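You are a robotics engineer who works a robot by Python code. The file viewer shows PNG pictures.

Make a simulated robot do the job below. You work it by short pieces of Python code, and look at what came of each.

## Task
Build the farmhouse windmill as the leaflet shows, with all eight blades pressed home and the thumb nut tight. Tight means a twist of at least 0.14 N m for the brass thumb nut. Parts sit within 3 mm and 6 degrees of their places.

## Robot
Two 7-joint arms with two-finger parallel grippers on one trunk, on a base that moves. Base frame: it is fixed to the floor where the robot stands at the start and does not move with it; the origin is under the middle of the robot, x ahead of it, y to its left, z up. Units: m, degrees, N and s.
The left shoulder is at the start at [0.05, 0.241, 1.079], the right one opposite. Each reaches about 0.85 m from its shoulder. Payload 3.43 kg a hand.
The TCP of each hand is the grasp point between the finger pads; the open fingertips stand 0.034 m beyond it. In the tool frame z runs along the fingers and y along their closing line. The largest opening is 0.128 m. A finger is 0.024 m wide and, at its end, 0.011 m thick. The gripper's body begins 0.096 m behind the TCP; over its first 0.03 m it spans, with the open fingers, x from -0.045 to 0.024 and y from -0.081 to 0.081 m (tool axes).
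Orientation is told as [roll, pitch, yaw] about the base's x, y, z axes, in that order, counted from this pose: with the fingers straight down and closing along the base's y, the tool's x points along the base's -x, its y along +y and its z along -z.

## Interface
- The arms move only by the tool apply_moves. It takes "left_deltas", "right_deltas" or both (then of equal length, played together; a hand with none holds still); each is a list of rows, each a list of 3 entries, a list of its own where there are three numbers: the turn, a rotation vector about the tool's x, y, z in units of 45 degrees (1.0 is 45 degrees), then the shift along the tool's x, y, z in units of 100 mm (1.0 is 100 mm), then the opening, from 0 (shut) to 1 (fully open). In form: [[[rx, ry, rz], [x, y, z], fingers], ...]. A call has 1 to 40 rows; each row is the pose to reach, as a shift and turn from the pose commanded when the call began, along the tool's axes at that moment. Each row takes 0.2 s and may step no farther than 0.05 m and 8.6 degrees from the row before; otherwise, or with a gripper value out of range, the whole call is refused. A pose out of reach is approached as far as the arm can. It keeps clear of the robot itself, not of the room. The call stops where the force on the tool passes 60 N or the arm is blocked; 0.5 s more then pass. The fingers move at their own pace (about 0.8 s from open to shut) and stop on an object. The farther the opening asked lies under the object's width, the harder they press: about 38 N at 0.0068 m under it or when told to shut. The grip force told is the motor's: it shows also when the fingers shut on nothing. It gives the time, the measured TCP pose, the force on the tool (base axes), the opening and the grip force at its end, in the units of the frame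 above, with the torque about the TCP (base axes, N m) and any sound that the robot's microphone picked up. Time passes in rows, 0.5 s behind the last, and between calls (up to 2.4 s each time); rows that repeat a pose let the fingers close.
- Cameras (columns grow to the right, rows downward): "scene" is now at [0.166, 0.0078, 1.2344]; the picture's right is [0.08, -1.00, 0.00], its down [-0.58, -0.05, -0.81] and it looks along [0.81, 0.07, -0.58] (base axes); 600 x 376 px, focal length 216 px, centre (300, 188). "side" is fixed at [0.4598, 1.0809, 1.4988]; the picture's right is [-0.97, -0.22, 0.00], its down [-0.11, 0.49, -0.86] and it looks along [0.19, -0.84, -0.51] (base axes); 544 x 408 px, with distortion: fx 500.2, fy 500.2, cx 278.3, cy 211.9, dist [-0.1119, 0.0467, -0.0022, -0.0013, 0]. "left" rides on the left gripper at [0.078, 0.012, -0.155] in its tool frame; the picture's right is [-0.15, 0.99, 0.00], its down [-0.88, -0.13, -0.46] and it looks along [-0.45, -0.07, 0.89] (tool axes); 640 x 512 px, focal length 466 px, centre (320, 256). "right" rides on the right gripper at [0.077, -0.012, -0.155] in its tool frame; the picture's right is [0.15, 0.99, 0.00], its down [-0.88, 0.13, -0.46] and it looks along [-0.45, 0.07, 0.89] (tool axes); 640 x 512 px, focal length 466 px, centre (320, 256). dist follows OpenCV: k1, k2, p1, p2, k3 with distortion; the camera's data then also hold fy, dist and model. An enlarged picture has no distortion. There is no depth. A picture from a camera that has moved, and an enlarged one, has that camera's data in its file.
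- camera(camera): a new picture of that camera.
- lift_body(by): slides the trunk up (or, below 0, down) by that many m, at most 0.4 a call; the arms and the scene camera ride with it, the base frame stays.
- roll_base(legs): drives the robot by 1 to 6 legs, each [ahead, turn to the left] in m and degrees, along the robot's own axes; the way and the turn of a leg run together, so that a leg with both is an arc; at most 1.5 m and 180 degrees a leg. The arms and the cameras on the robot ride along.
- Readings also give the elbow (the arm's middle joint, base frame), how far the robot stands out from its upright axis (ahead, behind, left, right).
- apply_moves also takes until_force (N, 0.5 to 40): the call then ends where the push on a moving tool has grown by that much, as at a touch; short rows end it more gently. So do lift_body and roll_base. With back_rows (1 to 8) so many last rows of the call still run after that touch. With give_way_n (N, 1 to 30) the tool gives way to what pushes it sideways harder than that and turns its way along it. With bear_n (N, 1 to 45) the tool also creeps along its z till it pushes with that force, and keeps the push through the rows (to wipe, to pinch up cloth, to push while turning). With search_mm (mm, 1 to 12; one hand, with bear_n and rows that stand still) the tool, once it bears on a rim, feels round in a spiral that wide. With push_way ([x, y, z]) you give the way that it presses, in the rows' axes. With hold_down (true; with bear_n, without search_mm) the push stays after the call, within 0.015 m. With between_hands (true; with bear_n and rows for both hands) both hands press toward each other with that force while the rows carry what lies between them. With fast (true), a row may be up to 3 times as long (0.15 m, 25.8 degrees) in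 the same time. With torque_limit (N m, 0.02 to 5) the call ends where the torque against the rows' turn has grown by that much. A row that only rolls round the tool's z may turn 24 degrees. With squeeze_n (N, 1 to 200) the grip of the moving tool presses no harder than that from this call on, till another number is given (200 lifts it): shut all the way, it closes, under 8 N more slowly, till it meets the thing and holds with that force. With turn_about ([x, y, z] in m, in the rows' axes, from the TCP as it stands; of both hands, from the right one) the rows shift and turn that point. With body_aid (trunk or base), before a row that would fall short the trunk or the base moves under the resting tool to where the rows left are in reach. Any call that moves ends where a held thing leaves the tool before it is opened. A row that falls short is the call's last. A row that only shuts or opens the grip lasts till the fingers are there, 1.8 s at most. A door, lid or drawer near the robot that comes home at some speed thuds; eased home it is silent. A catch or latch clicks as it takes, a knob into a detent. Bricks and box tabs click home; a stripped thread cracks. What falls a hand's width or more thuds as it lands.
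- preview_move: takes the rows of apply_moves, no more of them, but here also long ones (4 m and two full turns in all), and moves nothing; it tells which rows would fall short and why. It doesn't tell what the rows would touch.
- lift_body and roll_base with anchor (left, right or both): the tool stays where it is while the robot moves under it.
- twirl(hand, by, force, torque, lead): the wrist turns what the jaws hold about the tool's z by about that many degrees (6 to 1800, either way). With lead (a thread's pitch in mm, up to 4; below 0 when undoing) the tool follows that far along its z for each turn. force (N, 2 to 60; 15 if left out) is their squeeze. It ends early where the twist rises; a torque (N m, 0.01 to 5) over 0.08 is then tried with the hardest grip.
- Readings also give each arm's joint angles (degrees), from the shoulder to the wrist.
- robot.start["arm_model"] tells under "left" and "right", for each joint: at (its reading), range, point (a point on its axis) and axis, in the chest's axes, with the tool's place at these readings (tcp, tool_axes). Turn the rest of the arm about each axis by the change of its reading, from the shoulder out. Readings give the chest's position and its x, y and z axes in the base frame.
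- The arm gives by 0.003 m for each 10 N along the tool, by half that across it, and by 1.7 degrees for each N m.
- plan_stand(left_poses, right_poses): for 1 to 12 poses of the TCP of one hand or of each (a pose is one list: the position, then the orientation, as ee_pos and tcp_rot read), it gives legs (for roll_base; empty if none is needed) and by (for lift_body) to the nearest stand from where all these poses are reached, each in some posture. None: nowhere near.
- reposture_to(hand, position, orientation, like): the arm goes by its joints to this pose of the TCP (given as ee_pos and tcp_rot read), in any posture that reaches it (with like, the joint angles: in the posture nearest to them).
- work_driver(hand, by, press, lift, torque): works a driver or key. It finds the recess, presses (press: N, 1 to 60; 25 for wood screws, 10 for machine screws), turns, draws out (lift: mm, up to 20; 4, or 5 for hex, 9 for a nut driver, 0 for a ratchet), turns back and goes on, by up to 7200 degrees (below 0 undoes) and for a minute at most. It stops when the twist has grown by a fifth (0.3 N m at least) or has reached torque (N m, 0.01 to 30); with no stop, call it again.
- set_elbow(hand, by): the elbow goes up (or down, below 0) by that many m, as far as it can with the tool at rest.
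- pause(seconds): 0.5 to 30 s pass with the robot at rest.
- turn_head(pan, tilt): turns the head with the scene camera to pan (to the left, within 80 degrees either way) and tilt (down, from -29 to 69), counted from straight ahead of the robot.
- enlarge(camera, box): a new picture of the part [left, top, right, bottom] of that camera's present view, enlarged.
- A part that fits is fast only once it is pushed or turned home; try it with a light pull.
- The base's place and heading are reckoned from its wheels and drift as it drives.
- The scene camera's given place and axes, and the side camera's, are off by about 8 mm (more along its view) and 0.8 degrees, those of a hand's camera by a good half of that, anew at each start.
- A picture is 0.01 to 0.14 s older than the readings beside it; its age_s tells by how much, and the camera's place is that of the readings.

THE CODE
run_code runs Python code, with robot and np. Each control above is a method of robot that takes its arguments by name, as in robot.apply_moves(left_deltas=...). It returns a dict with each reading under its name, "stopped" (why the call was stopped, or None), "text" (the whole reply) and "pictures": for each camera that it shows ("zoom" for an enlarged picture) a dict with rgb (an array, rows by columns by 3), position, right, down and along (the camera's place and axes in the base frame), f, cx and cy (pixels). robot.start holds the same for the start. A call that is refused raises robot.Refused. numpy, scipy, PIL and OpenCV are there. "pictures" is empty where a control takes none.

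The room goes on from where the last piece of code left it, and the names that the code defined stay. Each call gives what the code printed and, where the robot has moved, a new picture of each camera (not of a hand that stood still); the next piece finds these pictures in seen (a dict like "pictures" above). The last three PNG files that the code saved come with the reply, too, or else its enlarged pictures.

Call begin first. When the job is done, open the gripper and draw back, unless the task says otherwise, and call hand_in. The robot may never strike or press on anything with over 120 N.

Request:
begin()

```text
The code runs in /workdir/runs/start0.
time: 0.0
left_ee_pos: [0.4215, 0.1274, 1.0396]
left_tcp_rot: [0.1, 0.0, 0.1]
left_force: [0.2, 0.0, 0.4]
left_moment: [-0.02, -0.02, 0.04]
left_gripper_width: 0.1279
left_grasp_force: 0.1
left_joint angles: [105.8, 30.9, -74.1, 96.7, -72.5, 111.6, -108.8]
left_elbow: [0.3139, 0.3834, 1.1579]
right_ee_pos: [0.3177, -0.1935, 1.0901]
right_tcp_rot: [0.0, -0.1, 0.0]
right_force: [-0.7, -0.8, -0.2]
right_moment: [0.02, 0.04, 0.0]
right_gripper_width: 0.1279
right_grasp_force: 0.1
right_joint angles: [-15.9, 139.9, 51.2, 113.7, -37.0, 89.3, -126.4]
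right_elbow: [0.1279, -0.4293, 1.3134]
trunk travel left (down, up): [-0.25, 0.151]
robot x, y, heading: [0.0021, -0.0013, 0.2]
stands out: [0.467, 0.28, 0.451, 0.5]
chest position: [0.0003, -0.0, 1.0786]
chest axes: [[1.0, 0.0, 0.0], [0.0, 1.0, 0.0], [0.0, 0.0, 1.0]]
head pan, tilt: [4.7, 35.5]
at 0 s; pictures: scene, right, left, side
```

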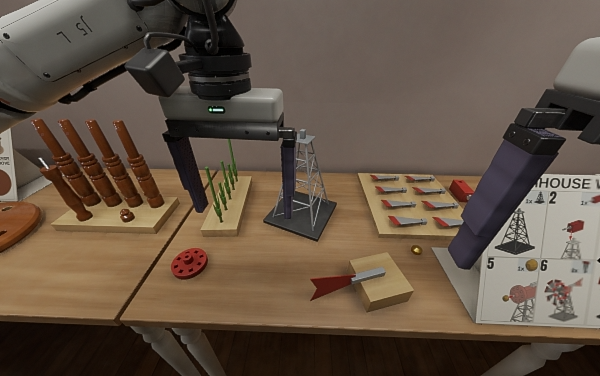

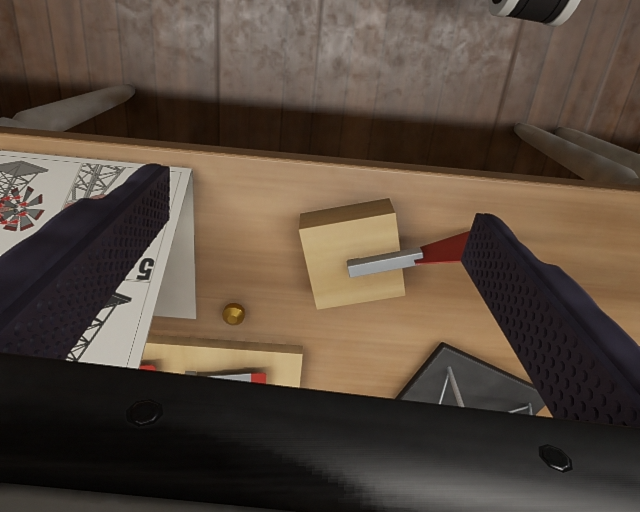

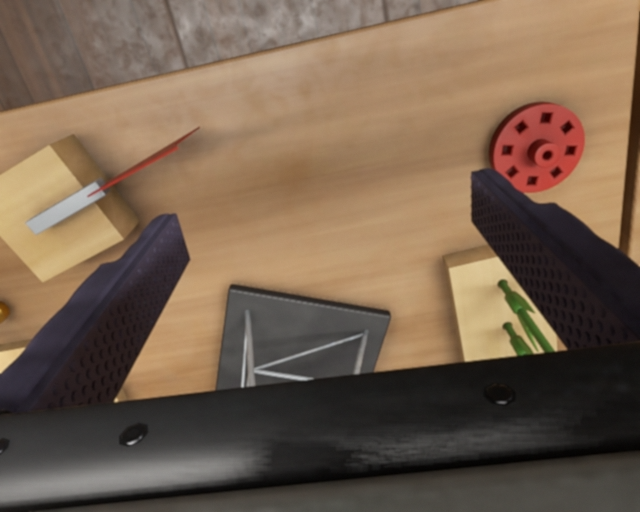

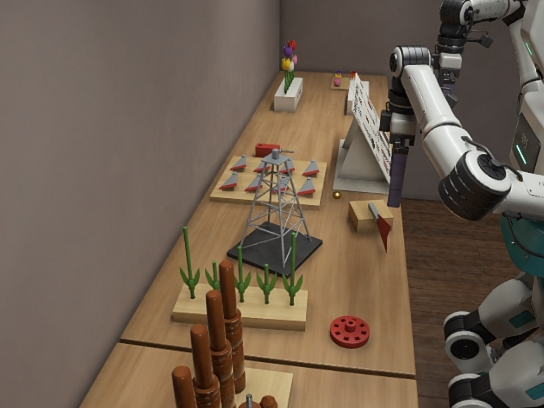

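```python
import json
print(robot.start.keys())
print(json.dumps(robot.start['arm_model'], indent=0)[:4000])
for k,v in robot.start['pictures'].items():
    print(k, {a:b for a,b in v.items() if a!='rgb'})
r=robot.enlarge(camera='scene', box=[440,160,600,340])
r=robot.enlarge(camera='scene', box=[340,160,500,260])
r=robot.enlarge(camera='side', box=[200,120,400,280])
```

```text
dict_keys(['stopped', 'text', 'time', 'left_ee_pos', 'left_tcp_rot', 'left_force', 'left_moment', 'left_gripper_width', 'left_grasp_force', 'left_joint angles', 'left_elbow', 'right_ee_pos', 'right_tcp_rot', 'right_force', 'right_moment', 'right_gripper_width', 'right_grasp_force', 'right_joint angles', 'right_elbow', 'trunk travel left (down, up)', 'robot x, y, heading', 'stands out', 'chest position', 'chest axes', 'head pan, tilt', 'pictures', 'arm_model'])
{
"left": {
"at": [
105.83,
30.91,
-74.1,
96.74,
-72.53,
111.58,
-108.82
],
"range": [
[
-66.0,
170.0
],
[
-23.0,
147.0
],
[
-147.0,
147.0
],
[
2.0,
144.0
],
[
-164.0,
164.0
],
[
-115.0,
115.0
],
[
-172.0,
172.0
]
],
"point": [
[
0.05,
0.1767,
0.0
],
[
0.05,
0.2411,
0.0
],
[
0.1268,
0.2889,
0.0218
],
[
0.3139,
0.3839,
0.0805
],
[
0.3601,
0.3077,
0.1214
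],
[
0.4215,
0.1283,
0.1965
],
[
0.4216,
0.1282,
0.1415
]
],
"axis": [
[
0.0,
-1.0,
0.0
],
[
-0.2727,
0.0,
0.9621
],
[
-0.8254,
-0.5137,
-0.234
],
[
0.3977,
-0.235,
-0.8869
],
[
-0.3011,
0.8797,
-0.3681
],
[
0.9461,
0.3238,
0.0
],
[
-0.0001,
0.0003,
1.0
]
],
"slides": [
false,
false,
false,
false,
false,
false,
false
],
"tcp": [
0.4216,
0.1282,
-0.0395
],
"tool_axes": [
[
-1.0,
-0.0013,
-0.0001
],
[
-0.0013,
1.0,
-0.0003
],
[
0.0001,
-0.0003,
-1.0
]
]
},
"right": {
"at": [
-15.92,
139.91,
51.23,
113.67,
-36.98,
89.26,
-126.35
],
"range": [
[
-66.0,
170.0
],
[
-23.0,
147.0
],
[
-147.0,
147.0
],
[
2.0,
144.0
],
[
-164.0,
164.0
],
[
-115.0,
115.0
],
[
-172.0,
172.0
]
],
"point": [
[
0.05,
-0.1768,
0.0
],
[
0.05,
-0.2412,
0.0
],
[
0.0695,
-0.301,
0.0684
],
[
0.1299,
-0.4289,
0.2343
],
[
0.1966,
-0.3586,
0.2492
],
[
0.3177,
-0.1944,
0.2471
],
[
0.3177,
-0.1943,
0.1921
]
],
"axis": [
[
0.0,
-1.0,
0.0
],
[
-0.9616,
0.0,
0.2744
],
[
0.2099,
-0.644,
0.7357
],
[
-0.6391,
0.4791,
0.6017
],
[
0.5934,
0.8049,
-0.0105
],
[
-0.8049,
0.5934,
0.0003
],
[
0.0012,
0.0021,
-1.0
]
],
"slides": [
false,
false,
false,
false,
false,
false,
false
],
"tcp": [
0.3179,
-0.1939,
0.0111
],
"tool_axes": [
[
-1.0,
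0.0008,
-0.0012
],
[
0.0008,
1.0,
0.0021
],
[
0.0012,
0.0021,
-1.0
]
]
}
}
scene {'position': array([0.166 , 0.0078, 1.2344]), 'right': array([ 0.0813, -0.9967,  0.    ]), 'down': array([-0.5791, -0.0472, -0.8139]), 'along': array([ 0.8112,  0.0661, -0.581 ]), 'f': 216.2, 'cx': 300.0, 'cy': 188.0, 'age_s': 0.094}
right {'position': array([ 0.2407, -0.2055,  1.2454]), 'right': array([-0.1468,  0.9891,  0.002 ]), 'down': array([0.8804, 0.1298, 0.4562]), 'along': array([ 0.451 ,  0.0687, -0.8898]), 'f': 465.5, 'cx': 320.0, 'cy': 256.0, 'age_s': 0.078}
left {'position': array([0.3441, 0.1386, 1.194 ]), 'right': array([ 1.454e-01,  9.893e-01, -7.000e-04]), 'down': array([ 0.88  , -0.129 ,  0.4573]), 'along': array([ 0.4523, -0.0671, -0.8894]), 'f': 465.5, 'cx': 320.0, 'cy': 256.0, 'age_s': 0.065}
side {'position': array([0.4598, 1.0809, 1.4988]), 'right': array([-0.9745, -0.2243,  0.    ]), 'down': array([-0.1139,  0.4948, -0.8615]), 'along': array([ 0.1933, -0.8395, -0.5078]), 'f': 500.2, 'cx': 278.3, 'cy': 211.9, 'fy': 500.2, 'dist': array([-0.1119,  0.0467, -0.0022, -0.0013,  0.    ]), 'model': 'radial', 'age_s': 0.064}
at 0 s; pictures: 002_zoom.png, 003_zoom.png, 004_zoom.png
```

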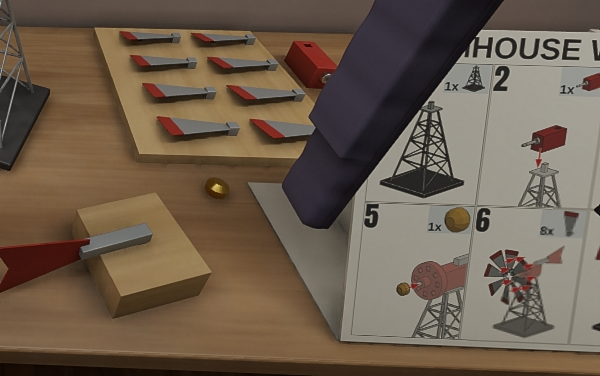

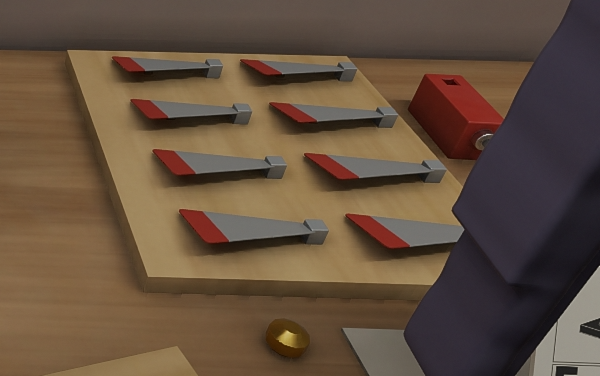

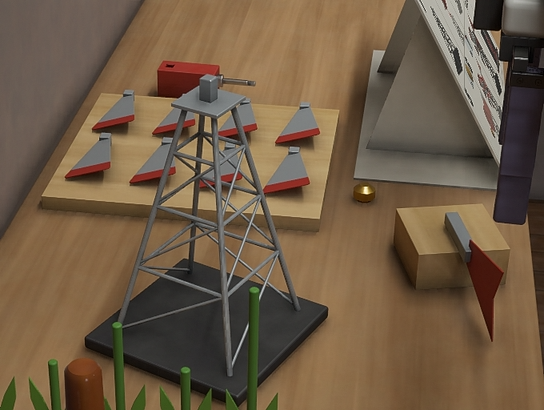

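```python
from scipy.spatial.transform import Rotation as Rot
from PIL import Image, ImageDraw
import cv2
np.set_printoptions(precision=4, suppress=True, linewidth=150)
R0=np.diag([-1.,1,-1])
S={'last':robot.start}
def rpy2R(r): return Rot.from_euler('xyz',r,degrees=True).as_matrix()@R0
def R2rpy(R): return Rot.from_matrix(R@R0.T).as_euler('xyz',degrees=True)
def upd(r):
    if 'left_ee_pos' in r: S['last']=r
    return r
def pose(h):
    r=S['last']; return np.array(r[h+'_ee_pos'],float), rpy2R(r[h+'_tcp_rot'])
GR={'left':1.0,'right':1.0}
def brief(r,hs=('left','right')):
    s='t=%.1f stopped=%s'%(r.get('time',-1),r.get('stopped'))
    for h in hs:
        s+='\n %s p=%s rpy=%s F=%s M=%s w=%.4f g=%.1f q=%s'%(h,r[h+'_ee_pos'],r[h+'_tcp_rot'],r[h+'_force'],r[h+'_moment'],r[h+'_gripper_width'],r[h+'_grasp_force'],r[h+'_joint angles'])
    for k in r:
        if 'sound' in k or 'heard' in k: s+='\n %s: %s'%(k,r[k])
    print(s)
def mkrows(h,p1,R1=None,g=None,step=0.04,astep=7.5,n=None,hold=0,frm=None):
    p0,Ra=pose(h) if frm is None else frm
    if R1 is None: R1=Ra
    if g is None: g=GR[h]
    d=Ra.T@(np.array(p1,float)-p0); rv=Rot.from_matrix(Ra.T@R1).as_rotvec(degrees=True)
    if n is None: n=int(max(1,np.ceil(np.linalg.norm(d)/step),np.ceil(np.linalg.norm(rv)/astep)))
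    rows=[[list(map(float,rv*(i/n)/45)),list(map(float,d*(i/n)/0.1)),float(g)] for i in range(1,n+1)]
    return rows+[rows[-1]]*hold
def move(h,p1,R1=None,g=None,step=0.04,astep=7.5,n=None,hold=0,quiet=False,**kw):
    rows=mkrows(h,p1,R1,g,step,astep,n,hold)
    if g is not None: GR[h]=g
    r=upd(robot.apply_moves(**{h+'_deltas':rows},**kw))
    if not quiet or r['stopped']: brief(r,(h,))
    return r
def prev(h,p1,R1=None,**kw):
    r=robot.preview_move(**{h+'_deltas':mkrows(h,p1,R1,**kw)}); print(r['text']); return r
r=move('right',[0.30,-0.20,1.25])
print(r['text'])
r=upd(robot.turn_head(pan=-35,tilt=35))
```

```text
t=1.5 stopped=None
 right p=[0.3008, -0.2007, 1.2472] rpy=[0.2, -0.1, -0.1] F=[0.6, 0.2, 0.1] M=[0.0, 0.01, 0.03] w=0.1279 g=0.0 q=[-13.5, 146.7, 62.2, 85.1, -30.2, 115.2, -130.1]
time: 1.5
left_ee_pos: [0.4217, 0.1272, 1.0394]
left_tcp_rot: [0.1, 0.0, 0.1]
left_force: [0.1, 0.0, 0.6]
left_moment: [0.06, 0.05, 0.01]
left_gripper_width: 0.1279
left_grasp_force: 0.0
left_joint angles: [105.8, 30.9, -74.1, 96.8, -72.6, 111.5, -108.8]
left_elbow: [0.3139, 0.3834, 1.1579]
right_ee_pos: [0.3008, -0.2007, 1.2472]
right_tcp_rot: [0.2, -0.1, -0.1]
right_force: [0.6, 0.2, 0.1]
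right_moment: [0.0, 0.01, 0.03]
right_gripper_width: 0.1279
right_grasp_force: 0.0
right_joint angles: [-13.5, 146.7, 62.2, 85.1, -30.2, 115.2, -130.1]
right_elbow: [0.1211, -0.3963, 1.3396]
right joints allow a turn about the tool's z of: [0.0, 0.0]
trunk travel left (down, up): [-0.25, 0.151]
robot x, y, heading: [0.0021, -0.0013, 0.2]
stands out: [0.467, 0.28, 0.451, 0.47]
chest position: [0.0005, -0.0002, 1.079]
chest axes: [[1.0, 0.0, -0.0003], [0.0, 1.0, 0.0002], [0.0003, -0.0002, 1.0]]
head pan, tilt: [4.7, 35.5]
at 3 s; pictures: scene, right, side
```

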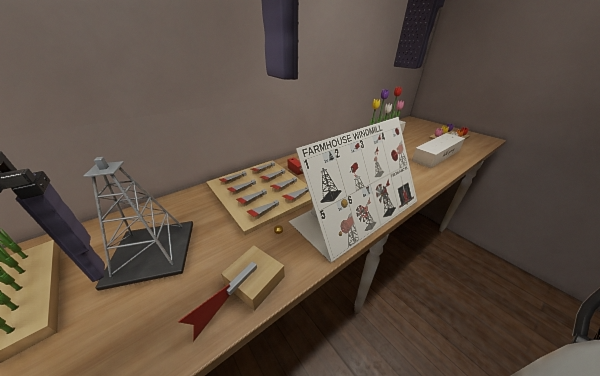

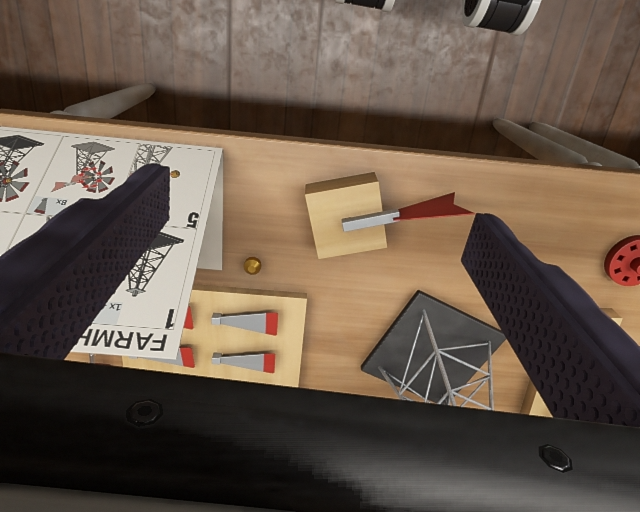

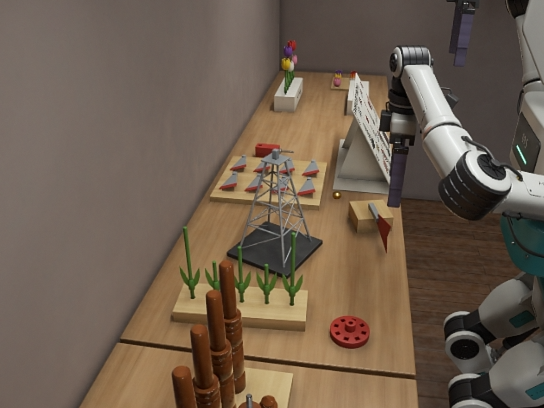

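```python
r=robot.enlarge(camera='scene', box=[290,110,420,265])
z=r['pictures']['zoom']; print(z['rgb'].shape,{a:b for a,b in z.items() if a!='rgb'})
def grab(cam,box):
    return robot.enlarge(camera=cam,box=list(map(int,box)))['pictures']['zoom']
def proj(c,P):
    P=np.atleast_2d(np.array(P,float))-c['position']
    x=P@c['right']/(P@c['along']); y=P@c['down']/(P@c['along'])
    if 'dist' in c and c.get('dist') is not None and np.any(c['dist']):
        k1,k2,p1,p2,k3=c['dist']; r2=x*x+y*y; rad=1+k1*r2+k2*r2**2+k3*r2**3
        x,y=x*rad+2*p1*x*y+p2*(r2+2*x*x), y*rad+p1*(r2+2*y*y)+2*p2*x*y
    return np.stack([c['cx']+c['f']*x,c['cy']+c.get('fy',c['f'])*y],1).squeeze()
def ray(c,u,v):
    x=(u-c['cx'])/c['f']; y=(v-c['cy'])/c.get('fy',c['f'])
    if 'dist' in c and c.get('dist') is not None and np.any(c['dist']):
        x,y=cv2.undistortPoints(np.array([[[x,y]]],float),np.eye(3),np.array(c['dist'],float)).ravel()
    d=np.array(c['along'])+x*np.array(c['right'])+y*np.array(c['down']); return np.array(c['position'],float),d/np.linalg.norm(d)
def onz(c,u,v,z):
    o,d=ray(c,u,v); return o+d*(z-o[2])/d[2]
def tri(*obs):
    A=np.zeros((3,3)); b=np.zeros(3); rs=[]
    for c,u,v in obs:
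        o,d=ray(c,u,v); M=np.eye(3)-np.outer(d,d); A+=M; b+=M@o; rs.append((o,M))
    p=np.linalg.solve(A,b); return p,np.array([np.linalg.norm(M@(p-o)) for o,M in rs])
print('nut',tri((seen['right'],252,265),(seen['scene'],278,229),(seen['side'],337,195),(robot.start['pictures']['right'],233,313),(robot.start['pictures']['scene'],416,250)))
# rectified leaflet
c=seen['scene']
quad=np.array([[296,148],[399,117],[416,200],[331,262]],float)
imgs=[]
W,H=1400,1000
out=np.zeros((H,W,3),np.uint8)
for box in ([290,135,390,198],[290,165,390,228],[300,200,400,263],[340,112,440,175],[340,160,440,223]):
    z=grab('scene',box)
    q=np.array([proj(z,ray(c,*p)[0]+ray(c,*p)[1]) for p in quad],np.float32)
    Hm=cv2.getPerspectiveTransform(q,np.array([[0,0],[W,0],[W,H],[0,H]],np.float32))
    w=cv2.warpPerspective(z['rgb'],Hm,(W,H),flags=cv2.INTER_CUBIC)
    m=cv2.warpPerspective(np.ones(z['rgb'].shape[:2],np.uint8),Hm,(W,H))
    m=cv2.erode(m,np.ones((9,9),np.uint8))>0
    out[m]=w[m]
Image.fromarray(out).save('leaf.png')
```

```text
(376, 600, 3) {'position': array([ 0.1492, -0.0554,  1.2359]), 'right': array([-0.5731, -0.8195,  0.    ]), 'down': array([-0.4693,  0.3282, -0.8198]), 'along': array([ 0.6718, -0.4698, -0.5726]), 'f': 524.6, 'cx': 166.6, 'cy': 189.2, 'age_s': 0.078}
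nut (array([ 0.578 , -0.2687,  0.7603]), array([0.0052, 0.0075, 0.0101, 0.0059, 0.0108]))
at 3 s; pictures: leaf.png
```

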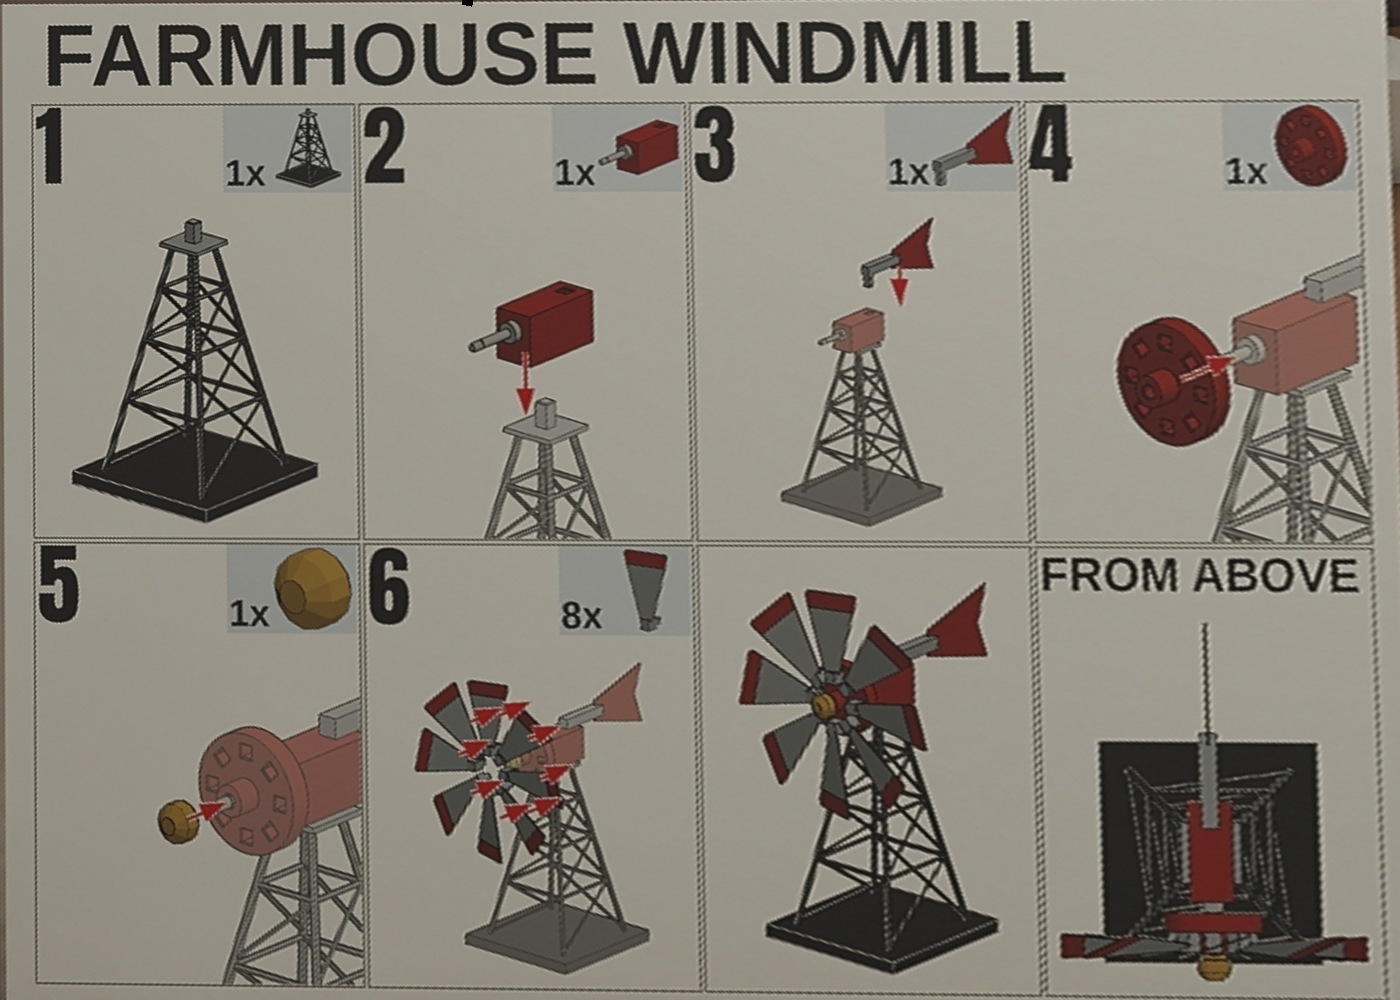

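```python
z=grab('scene',[335,180,400,230])
z=grab('scene',[345,120,415,180])
z=grab('scene',[365,165,425,220])
```

```text
at 3 s; pictures: 014_zoom.png, 015_zoom.png, 016_zoom.png
```

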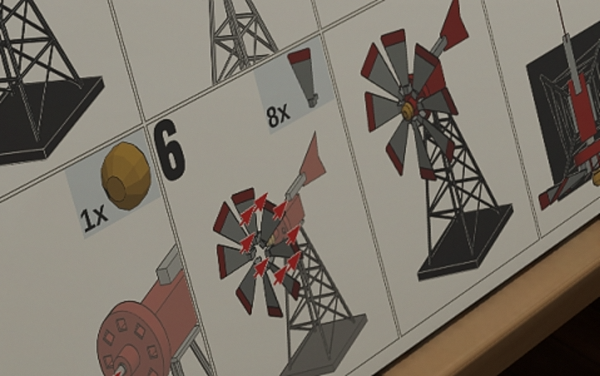

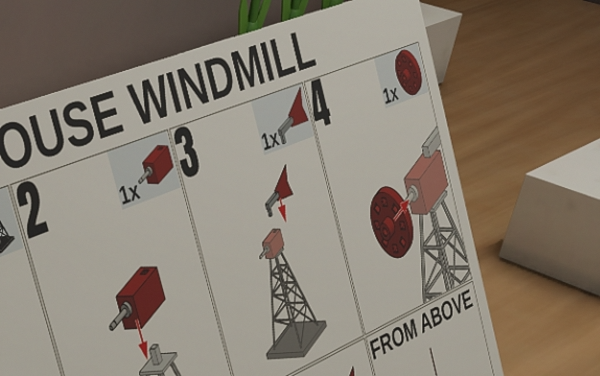

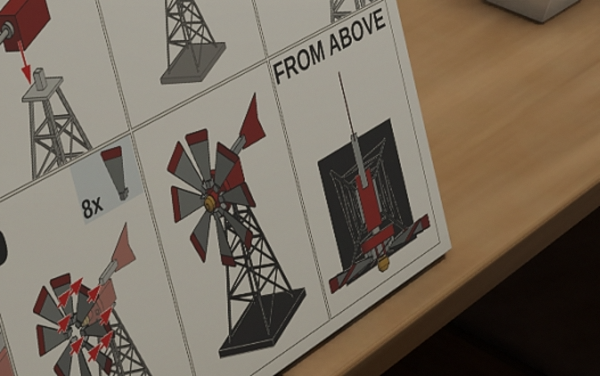

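```python
P0=robot.start['pictures']; P1=dict(seen)
print('tower peg',tri((P0['scene'],302,132),(P0['side'],276,151),(P1['scene'],100,159)))
print('hub',tri((P0['scene'],188,259),(P0['side'],349,324),(P0['left'],547,154)))
print('head',tri((P0['scene'],460,183),(P0['side'],267,146),(P1['scene'],295,161)))
print('tail root',tri((P0['scene'],383,271),(P0['side'],371,204),(P0['left'],30,226),(P0['right'],349,267),(P1['right'],343,224)))
print('tower base near',tri((P0['left'],232,285),(P0['right'],442,342),(P1['right'],418,291),(P0['scene'],317,238)))
for nm,c,pts in [('tower base',P1['right'],[(418,291),(362,368),(505,336)]),('blade board',P1['right'],[(307,293)]),('edge',P1['right'],[(0,110),(640,172)]),('leaflet',P1['right'],[(223,148),(222,269)]),('flower board',P0['left'],[(447,267)]),]:
    print(nm,[onz(c,*p,0.755) for p in pts])
for nm,c,pts in [('wall',P0['scene'],[(200,170),(340,172)]),('board',P0['scene'],[(358,174),(379,236),(434,175)]),('flower',P0['scene'],[(201,232),(236,232),(252,177),(222,176)]),('tower',P0['scene'],[(263,220),(317,238),(335,203)])]:
    print(nm,[onz(c,*p,0.755) for p in pts])
print('leaflet top', tri((P1['scene'],296,148),(P1['right'],176,358)))
print('leaflet top2', tri((P1['scene'],399,117),(P0['side'],355,73)))
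print('stem top', tri((P0['scene'],229,139),(P0['side'],186,227)))
```

```text
tower peg (array([0.7016, 0.0483, 1.0328]), array([0.0047, 0.0033, 0.0032]))
hub (array([0.4818, 0.3153, 0.7844]), array([0.008 , 0.008 , 0.0065]))
head (array([ 0.8706, -0.5297,  0.7867]), array([0.003 , 0.0063, 0.0059]))
tail root (array([ 0.47  , -0.1445,  0.8124]), array([0.0117, 0.0098, 0.0024, 0.0049, 0.0026]))
tower base near (array([0.5858, 0.0021, 0.7632]), array([0.0052, 0.0032, 0.0029, 0.0085]))
tower base [array([0.5938, 0.0061, 0.755 ]), array([ 0.7657, -0.0539,  0.755 ]), array([0.6606, 0.1765, 0.755 ])]
blade board [array([ 0.6238, -0.1724,  0.755 ])]
edge [array([ 0.3973, -0.6192,  0.755 ]), array([0.3525, 0.2731, 0.755 ])]
leaflet [array([ 0.4051, -0.3204,  0.755 ]), array([ 0.599 , -0.3119,  0.755 ])]
flower board [array([0.6003, 0.2384, 0.755 ])]
wall [array([0.9336, 0.5038, 0.755 ]), array([ 0.9661, -0.0979,  0.755 ])]
board [array([ 0.9559, -0.1721,  0.755 ]), array([ 0.6143, -0.1864,  0.755 ]), array([ 0.9737, -0.4867,  0.755 ])]
flower [array([0.5873, 0.3371, 0.755 ]), array([0.5957, 0.2335, 0.755 ]), array([0.8969, 0.2653, 0.755 ]), array([0.8943, 0.391 , 0.755 ])]
tower [array([0.6523, 0.1648, 0.755 ]), array([ 0.5921, -0.0067,  0.755 ]), array([ 0.7557, -0.0663,  0.755 ])]
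leaflet top (array([ 0.5495, -0.3164,  1.0219]), array([0.0067, 0.0067]))
leaflet top2 (array([ 0.5983, -0.815 ,  0.9972]), array([0.0031, 0.0031]))
stem top (array([0.8284, 0.2959, 0.9555]), array([0.0077, 0.0077]))
at 3 s; pictures: none, as the robot has not moved
```

```python
for nm,kw in [('head',dict(right_poses=[[0.85,-0.53,0.81,0,0,0]])),
              ('head90',dict(right_poses=[[0.85,-0.53,0.81,0,0,90]])),
              ('farblade',dict(right_poses=[[0.90,-0.30,0.82,0,0,90],[0.90,-0.43,0.82,0,0,90]])),
              ('tower',dict(right_poses=[[0.70,0.05,1.08,0,0,-20]])),
              ('towerL',dict(left_poses=[[0.70,0.05,1.06,0,0,-20]],right_poses=[[0.60,0.08,1.03,0,-90,-20]])),
             ]:
    try:
        r=robot.plan_stand(**kw); print(nm,r['text'])
    except Exception as e: print(nm,'ERR',e)
z=grab('side',[344,200,544,408])
r=upd(robot.turn_head(pan=0,tilt=69))
```

```text
head legs: [[0.0, -53.1], [0.375, 0.0], [0.0, 68.1]]
by: 0.0
head90 legs: [[0.0, -53.1], [0.375, 0.0], [0.0, 68.1]]
by: 0.0
farblade legs: [[0.0, -59.0], [0.4373, 0.0], [0.0, 149.0]]
by: -0.1
tower legs: [[0.0, 18.4], [0.2372, 0.0], [0.0, -18.4]]
by: 0.1
towerL legs: [[0.0, 45.0], [0.2121, 0.0], [0.0, -75.0]]
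by: 0.1
at 4 s; pictures: scene, side, 022_zoom.png
```

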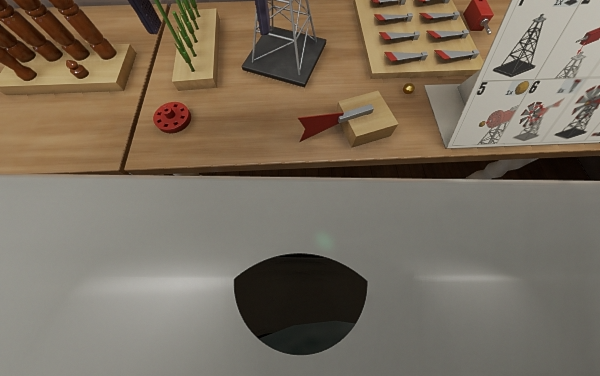

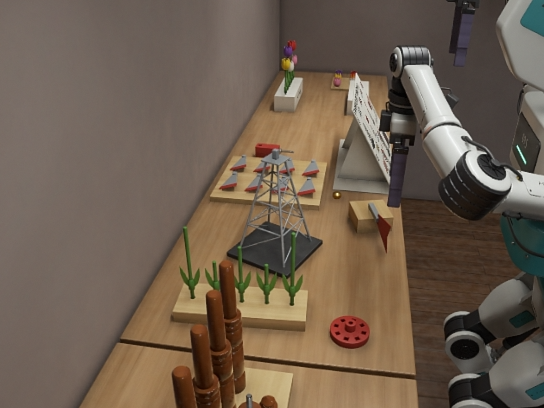

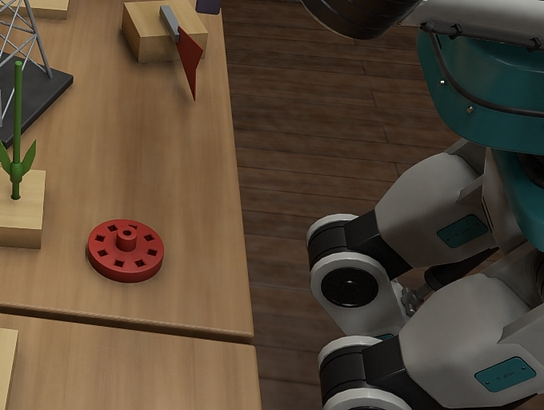

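```python
from scipy.optimize import least_squares
AM=robot.start['arm_model']
def fk_chest(h,q,all=False):
    m=AM[h]; R=np.eye(3); t=np.zeros(3); pts=[]
    for i in range(7):
        a=np.array(m['axis'][i]); a=a/np.linalg.norm(a); p=np.array(m['point'][i])
        pts.append(R@p+t)
        th=np.radians(q[i]-m['at'][i]); K=np.array([[0,-a[2],a[1]],[a[2],0,-a[0]],[-a[1],a[0],0]])
        Ri=np.eye(3)+np.sin(th)*K+(1-np.cos(th))*K@K
        t=t+R@(p-Ri@p); R=R@Ri
    p=R@np.array(m['tcp'])+t; Rt=R@np.array(m['tool_axes']).T
    return (p,Rt,np.array(pts)) if all else (p,Rt)
def chest(r=None):
    r=r or S['last']; return np.array(r['chest position'],float),np.array(r['chest axes'],float).T
def fk(h,q,ch=None,all=False):
    cp,cR=ch or chest(); o=fk_chest(h,q,True)
    return (cp+cR@o[0],cR@o[1],cp+o[2]@cR.T) if all else (cp+cR@o[0],cR@o[1])
def stand(x,y,hd,z=1.079): return (np.array([x,y,z]),Rot.from_euler('z',hd,degrees=True).as_matrix())
LIM=np.array(AM['left']['range'])
def logR(R): return Rot.from_matrix(R).as_rotvec()
def ik(h,p,R,q0,ch=None,mar=2,w=1e-5):
    lo,hi=LIM[:,0]+mar,LIM[:,1]-mar; q0=np.clip(np.array(q0,float),lo+1e-3,hi-1e-3)
    def f(q):
        pp,RR=fk(h,q,ch); return np.r_[pp-p,0.2*logR(RR@R.T),w*(q-q0)]
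    s=least_squares(f,q0,bounds=(lo,hi),xtol=1e-6,max_nfev=60); return s.x,np.linalg.norm(s.fun[:6])
def iks(h,p,R,ch=None,n=16,mar=4,seed=0):
    rg=np.random.default_rng(seed); out=[]
    for i in range(n):
        q,e=ik(h,np.array(p),R,rg.uniform(LIM[:,0],LIM[:,1]),ch,mar)
        if e<0.001: out.append(q)
    return out
for h in ('left','right'):
    p,R,pts=fk(h,S['last'][h+'_joint angles'],all=True); print(h,p,R2rpy(R),pose(h)[0],S['last'][h+'_tcp_rot']); print(pts)
    print(np.linalg.norm(pts[3]-pts[1]),np.linalg.norm(pts[5]-pts[3]),np.linalg.norm(p-pts[5]))
    p,R,pts=fk(h,np.zeros(7),all=True); print('zero',p,R,pts)
c=P0['scene']
print([onz(c,*p,0.62) for p in [(150,335),(195,340),(540,355)]])
```

```text
left [0.422  0.1279 1.0392] [-0.0454 -0.0773  0.0574] [0.4215 0.1274 1.0396] [0.1, 0.0, 0.1]
[[0.0503 0.1767 1.079 ]
 [0.0503 0.2411 1.079 ]
 [0.1271 0.2889 1.1008]
 [0.3143 0.3839 1.1594]
 [0.3604 0.3076 1.2002]
 [0.4216 0.1281 1.2752]
 [0.4218 0.128  1.2202]]
0.3106691165854759 0.30060791493965605 0.23600004236752473
zero [0.0501 0.2411 0.233 ] [[-1.      0.     -0.0002]
 [ 0.      1.      0.0001]
 [ 0.0002  0.0001 -1.    ]] [[0.0503 0.1767 1.079 ]
 [0.0503 0.2411 1.079 ]
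 [0.0503 0.2411 0.9859]
 [0.0703 0.2411 0.769 ]
 [0.0503 0.2411 0.673 ]
 [0.0502 0.2411 0.469 ]
 [0.0501 0.241  0.414 ]]
right [ 0.2998 -0.2004  1.2477] [ 0.3456 -0.2422  0.1284] [ 0.3007 -0.2005  1.2475] [0.2, -0.2, 0.0]
[[ 0.0503 -0.1768  1.079 ]
 [ 0.0503 -0.2412  1.079 ]
 [ 0.0683 -0.2922  1.1546]
 [ 0.1217 -0.3966  1.3384]
 [ 0.1803 -0.3425  1.3954]
 [ 0.2989 -0.2018  1.4836]
 [ 0.299  -0.2015  1.4286]]
0.31066398336676515 0.30070399816460336 0.23600061484759938
zero [ 0.0503 -0.2412  0.2329] [[-1.      0.     -0.0001]
 [ 0.      1.     -0.0001]
 [ 0.0001 -0.0001 -1.    ]] [[ 0.0503 -0.1768  1.079 ]
 [ 0.0503 -0.2412  1.079 ]
 [ 0.0503 -0.2413  0.9861]
 [ 0.0702 -0.2412  0.769 ]
 [ 0.0503 -0.2412  0.673 ]
 [ 0.0503 -0.2412  0.4689]
 [ 0.0503 -0.2413  0.4139]]
[array([0.3615, 0.4008, 0.62  ]), array([0.3602, 0.2832, 0.62  ]), array([ 0.3967, -0.5391,  0.62  ])]
at 4 s; pictures: none, as the robot has not moved
```

```python
r=upd(robot.turn_head(pan=5,tilt=40))
r=move('left',[0.45,0.31,0.92],rpy2R([0,0,0]))
c=r['pictures']['left']; u,v=proj(c,[0.482,0.315,0.775]); print(u,v)
z=grab('left',[u-100,v-80,u+100,v+80])
```

```text
t=7.4 stopped=None
 left p=[0.4497, 0.3092, 0.9186] rpy=[-0.2, 0.1, 0.0] F=[-0.1, 0.1, -0.7] M=[0.0, 0.02, -0.01] w=0.1279 g=0.2 q=[102.2, 60.0, -91.9, 102.8, -81.9, 97.0, -136.7]
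Traceback (most recent call last):
  File "code8", line 4, in <module>
    c=r['pictures']['left']; u,v=proj(c,[0.482,0.315,0.775]); print(u,v)
      ~~~~~~~~~~~~~^^^^^^^^
KeyError: 'left'
at 7 s; pictures: scene, left, side
```

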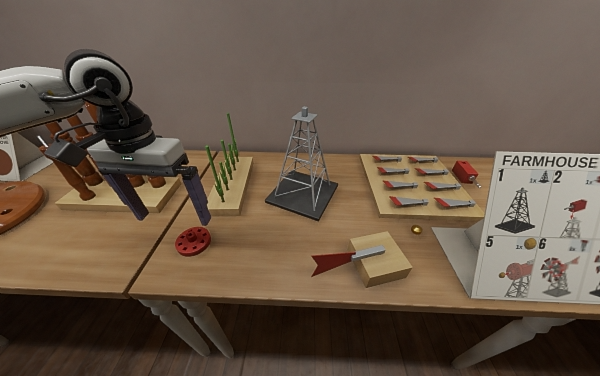

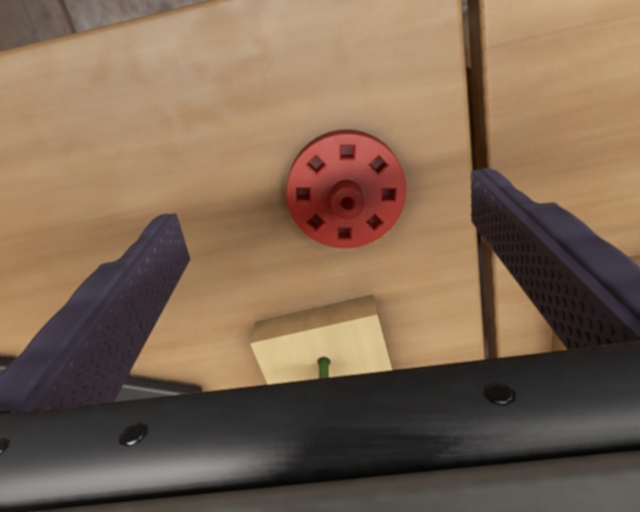

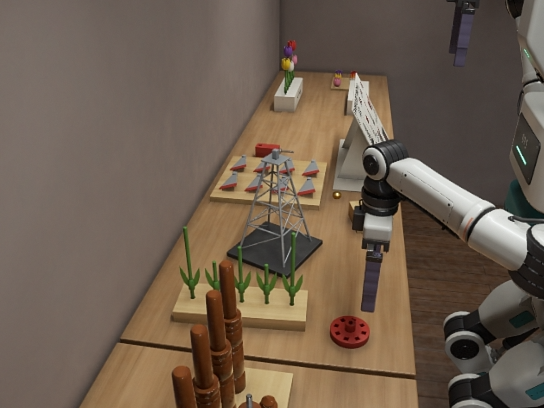

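```python
def cam(h):
    r=robot.camera(camera=h); return r['pictures'][h]
r=robot.camera(camera='left'); print(r.keys()); print(r['text'])
c=r['pictures']['left']; print({a:b for a,b in c.items() if a!='rgb'})
u,v=proj(c,[0.482,0.315,0.775]); print(u,v)
z=grab('left',[266,124,426,252]); print({a:b for a,b in z.items() if a!='rgb'})
```

```text
dict_keys(['stopped', 'text', 'taken', 'pictures'])
taken
{'position': array([0.3722, 0.3199, 1.0734]), 'right': array([ 0.1466,  0.9892, -0.0024]), 'down': array([ 0.8807, -0.1294,  0.4556]), 'along': array([ 0.4504, -0.0689, -0.8902]), 'f': 465.5, 'cx': 320.0, 'cy': 256.0, 'age_s': 0.068}
337.65878498560727 199.0112454153845
{'position': array([0.3722, 0.3199, 1.0734]), 'right': array([ 0.1466,  0.9892, -0.0024]), 'down': array([ 0.8807, -0.1294,  0.4556]), 'along': array([ 0.4504, -0.0689, -0.8902]), 'f': 1862.2, 'cx': 216.0, 'cy': 528.0, 'age_s': 0.068}
at 7 s; pictures: 029_zoom.png
```

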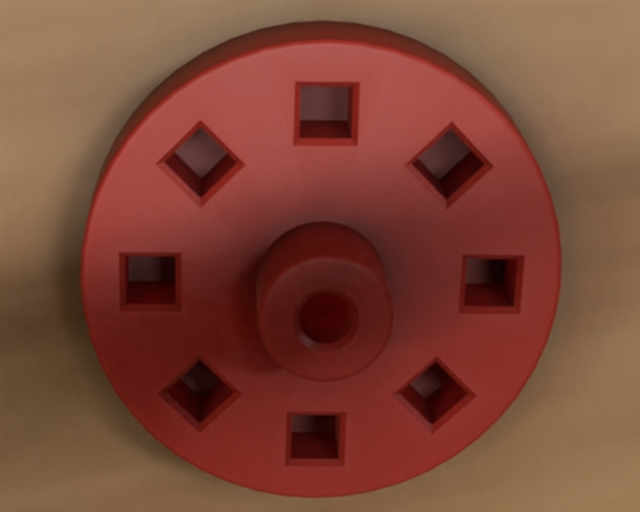

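```python
import pickle
def camtool(h,c,p,R):
    return R.T@(c['position']-p), R.T@np.array([c['right'],c['down'],c['along']]).T
CN={}
for h in ('left','right'):
    CN[h]=camtool(h,P0[h],np.array(robot.start[h+'_ee_pos']),rpy2R(robot.start[h+'_tcp_rot'])); print(CN[h])
print(camtool('left',c,*pose('left')))
def lookpose(h,T,R,dist,uv=(320,200)):
    t,Rc=CN[h]; d=np.array([(uv[0]-320)/465.5,(uv[1]-256)/465.5,1]); d=d/np.linalg.norm(d)
    return np.array(T)-R@(t+Rc@d*dist)
def zbox(c,P,w):
    u,v=proj(c,P); H,W=c['rgb'].shape[:2]; hh=w*H/W
    l=min(max(u-w/2,0),W-w); t=min(max(v-hh/2,0),H-hh)
    return [int(l),int(t),int(l)+int(w),int(t)+int(hh)]
HUB=np.array([0.482,0.319,0.772])
VL=[]
def shot(h,P,w):
    c=cam(h); z=grab(h,zbox(c,P,w)); z['h']=h; z['tcp']=pose(h); c['h']=h; c['tcp']=pose(h); return c,z
VL.append(shot('left',HUB,160))
plan=[([0,0,0],0.25,(330,250)),([0,-15,0],0.27,(320,120)),([0,15,0],0.30,(320,260)),([20,0,0],0.28,(300,130)),([-15,0,-40],0.28,(330,200)),([0,0,-80],0.27,(330,200)),([0,15,-45],0.33,(150,100))]
for rpy,d,uv in plan:
    R=rpy2R(rpy); p=lookpose('left',HUB,R,d,uv); print(rpy,p)
    q,e=ik('left',p,R,S['last']['left_joint angles']); print(q,e)
```

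```text
(array([ 0.0774,  0.0116, -0.1544]), array([[-0.1471, -0.8798, -0.4522],
       [ 0.989 , -0.1297, -0.0694],
       [ 0.0024, -0.4575,  0.8893]]))
(array([ 0.0767, -0.012 , -0.1554]), array([[ 0.1468, -0.8812, -0.4494],
       [ 0.9891,  0.1298,  0.0687],
       [-0.0023, -0.4547,  0.8906]]))
(array([ 0.0778,  0.0102, -0.1547]), array([[-0.1466, -0.8799, -0.452 ],
       [ 0.9892, -0.131 , -0.0658],
       [-0.0013, -0.4567,  0.8896]]))
[0, 0, 0] [0.4484 0.319  0.8414]
[  94.6948   62.0198  -96.1144  104.2245  -88.3389   87.5409 -137.9573] 4.790239784123595e-07
[0, -15, 0] [0.4792 0.3156 0.8859]
[  98.1921   65.8007  -93.2448  111.2333  -96.0595   82.2027 -134.0812] 1.1376772863841753e-06
[0, 15, 0] [0.4523 0.3286 0.8951]
[  98.5381   52.7341  -94.4395   85.8488  -76.605   105.2241 -145.6544] 1.3158698784942788e-06
[20, 0, 0] [0.5033 0.2868 0.8871]
[ 101.0073   39.8374 -100.1779   91.1032  -94.5285  102.117  -130.7454] 1.0526718626977414e-06
[-15, 0, -40] [0.4833 0.3512 0.8771]
[  74.504    57.0816  -61.8612   93.737   -89.9931  105.7192 -170.    ] 0.06647618059123035
[0, 0, -80] [0.4763 0.3345 0.8707]
[ 132.3322   45.5337 -145.      123.3672 -102.7831   62.2634 -170.    ] 0.11349411668775598
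[0, 15, -45] [0.6148 0.3317 0.9083]
[ 106.9242   34.4175 -110.4321   74.615   -89.9977   90.8173 -170.    ] 0.10043706172092208
at 7 s; pictures: 031_zoom.png
```

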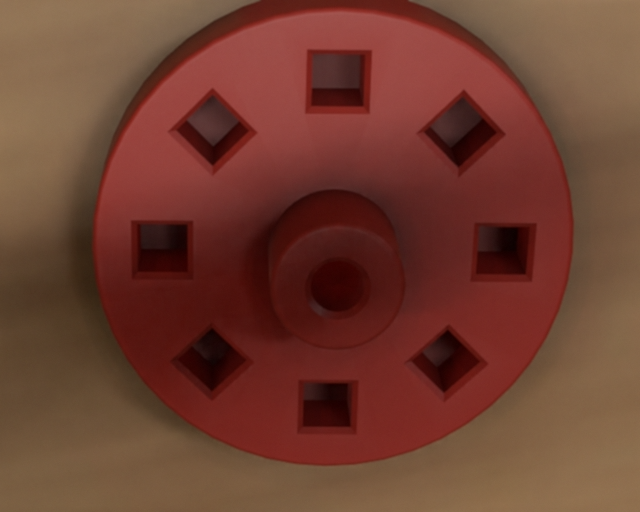

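```python
def settle(t=0.5):
    return upd(robot.pause(seconds=t))
plan=[([0,0,0],0.26,(330,250)),([0,-15,0],0.27,(320,120)),([0,15,0],0.30,(320,260)),([15,0,0],0.29,(300,150)),([0,0,45],0.28,(330,200)),([0,0,90],0.27,(330,200)),([0,-15,90],0.33,(330,100)),([0,-10,135],0.29,(330,250)),([0,-10,175],0.29,(330,250))]
q=S['last']['left_joint angles']
for rpy,d,uv in plan:
    R=rpy2R(rpy); p=lookpose('left',HUB,R,d,uv)
    q,e=ik('left',p,R,q); print(rpy,p,q.round(0),round(e,4))
for rpy,d,uv in plan:
    R=rpy2R(rpy); p=lookpose('left',HUB,R,d,uv)
    assert p[0]<0.53 and p[2]>0.845
    r=move('left',p,R,quiet=True); a=pose('left'); r=settle(); b=pose('left')
    VL.append(shot('left',HUB,200))
    print((a[0]-p)*1000,(b[0]-p)*1000,np.degrees(logR(b[1]@R.T)),camtool('left',VL[-1][0],*b)[0])
m=np.vstack([np.hstack([cv2.resize(VL[i*3+j+1][1]['rgb'],(400,320)) for j in range(3)]) for i in range(3)])
Image.fromarray(m).save('m.png')
```

```text
[0, 0, 0] [0.444  0.3195 0.8503] [  96.   63.  -96.  105.  -88.   89. -138.] 0.0
[0, -15, 0] [0.4792 0.3156 0.8859] [  98.   66.  -93.  111.  -96.   82. -134.] 0.0
[0, 15, 0] [0.4523 0.3286 0.8951] [  98.   53.  -94.   86.  -77.  106. -146.] 0.0
[15, 0, 0] [0.49   0.2976 0.897 ] [ 101.   46.  -96.   95.  -93.  102. -132.] 0.0
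[0, 0, 45] [0.4698 0.3032 0.8801] [ 98.  57. -93.  99. -85.  92. -93.] 0.0
[0, 0, 90] [0.4849 0.3027 0.8707] [ 97.  55. -95.  95. -86.  91. -50.] 0.0
[0, -15, 90] [0.4921 0.3008 0.945 ] [107.  45. -97.  92. -89. 106. -45.] 0.0
[0, -10, 135] [0.5293 0.269  0.8666] [ 97.  36. -98.  75. -85.  98.  -7.] 0.0
[0, -10, 175] [0.5504 0.3111 0.8666] [ 96.  37. -97.  61. -81.  98.  19.] 0.0
[ 0.3243 -0.5875 -0.6067] [ 0.4243 -0.6875 -0.1067] [0.  0.  0.1] [ 0.0783  0.0109 -0.1559]
[-1.3312 -0.3689  1.0019] [-1.4312 -0.0689  1.1019] [ 0.1932 -0.0008 -0.4482] [ 0.0769  0.011  -0.1564]
[-0.0101  0.9384 -0.1934] [ 1.6899  1.1384 -0.9934] [-0.0967 -0.4     0.0255] [ 0.0776  0.0108 -0.155 ]
[ 0.1841 -0.2968  0.923 ] [ 0.2841 -0.3968  0.923 ] [-0.2013  0.2991  0.5005] [ 0.0782  0.0112 -0.1557]
[0.77   1.6728 0.0081] [ 0.67    1.7728 -0.0919] [ 0.1409 -0.1419 -0.4   ] [ 0.0787  0.0103 -0.1564]
[-0.771  -0.3107 -0.1179] [-0.771  -0.5107  0.0821] [0.199  0.3007 0.4005] [ 0.0788  0.0113 -0.1559]
[-1.429   1.5226  1.8247] [-1.429   1.7226  1.8247] [-0.3003 -0.2897 -0.1769] [ 0.0781  0.0094 -0.1563]
[ 0.5681 -1.5055 -2.2425] [ 0.5681 -1.0055 -2.2425] [0.1423 0.2819 0.1176] [ 0.0784  0.012  -0.1543]
Traceback (most recent call last):
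  File "code11", line 11, in <module>
    assert p[0]<0.53 and p[2]>0.845
           ^^^^^^^^^^^^^^^^^^^^^^^^
AssertionError
at 22 s; pictures: scene, left, side, 055_zoom.png, 059_zoom.png, 063_zoom.png
```

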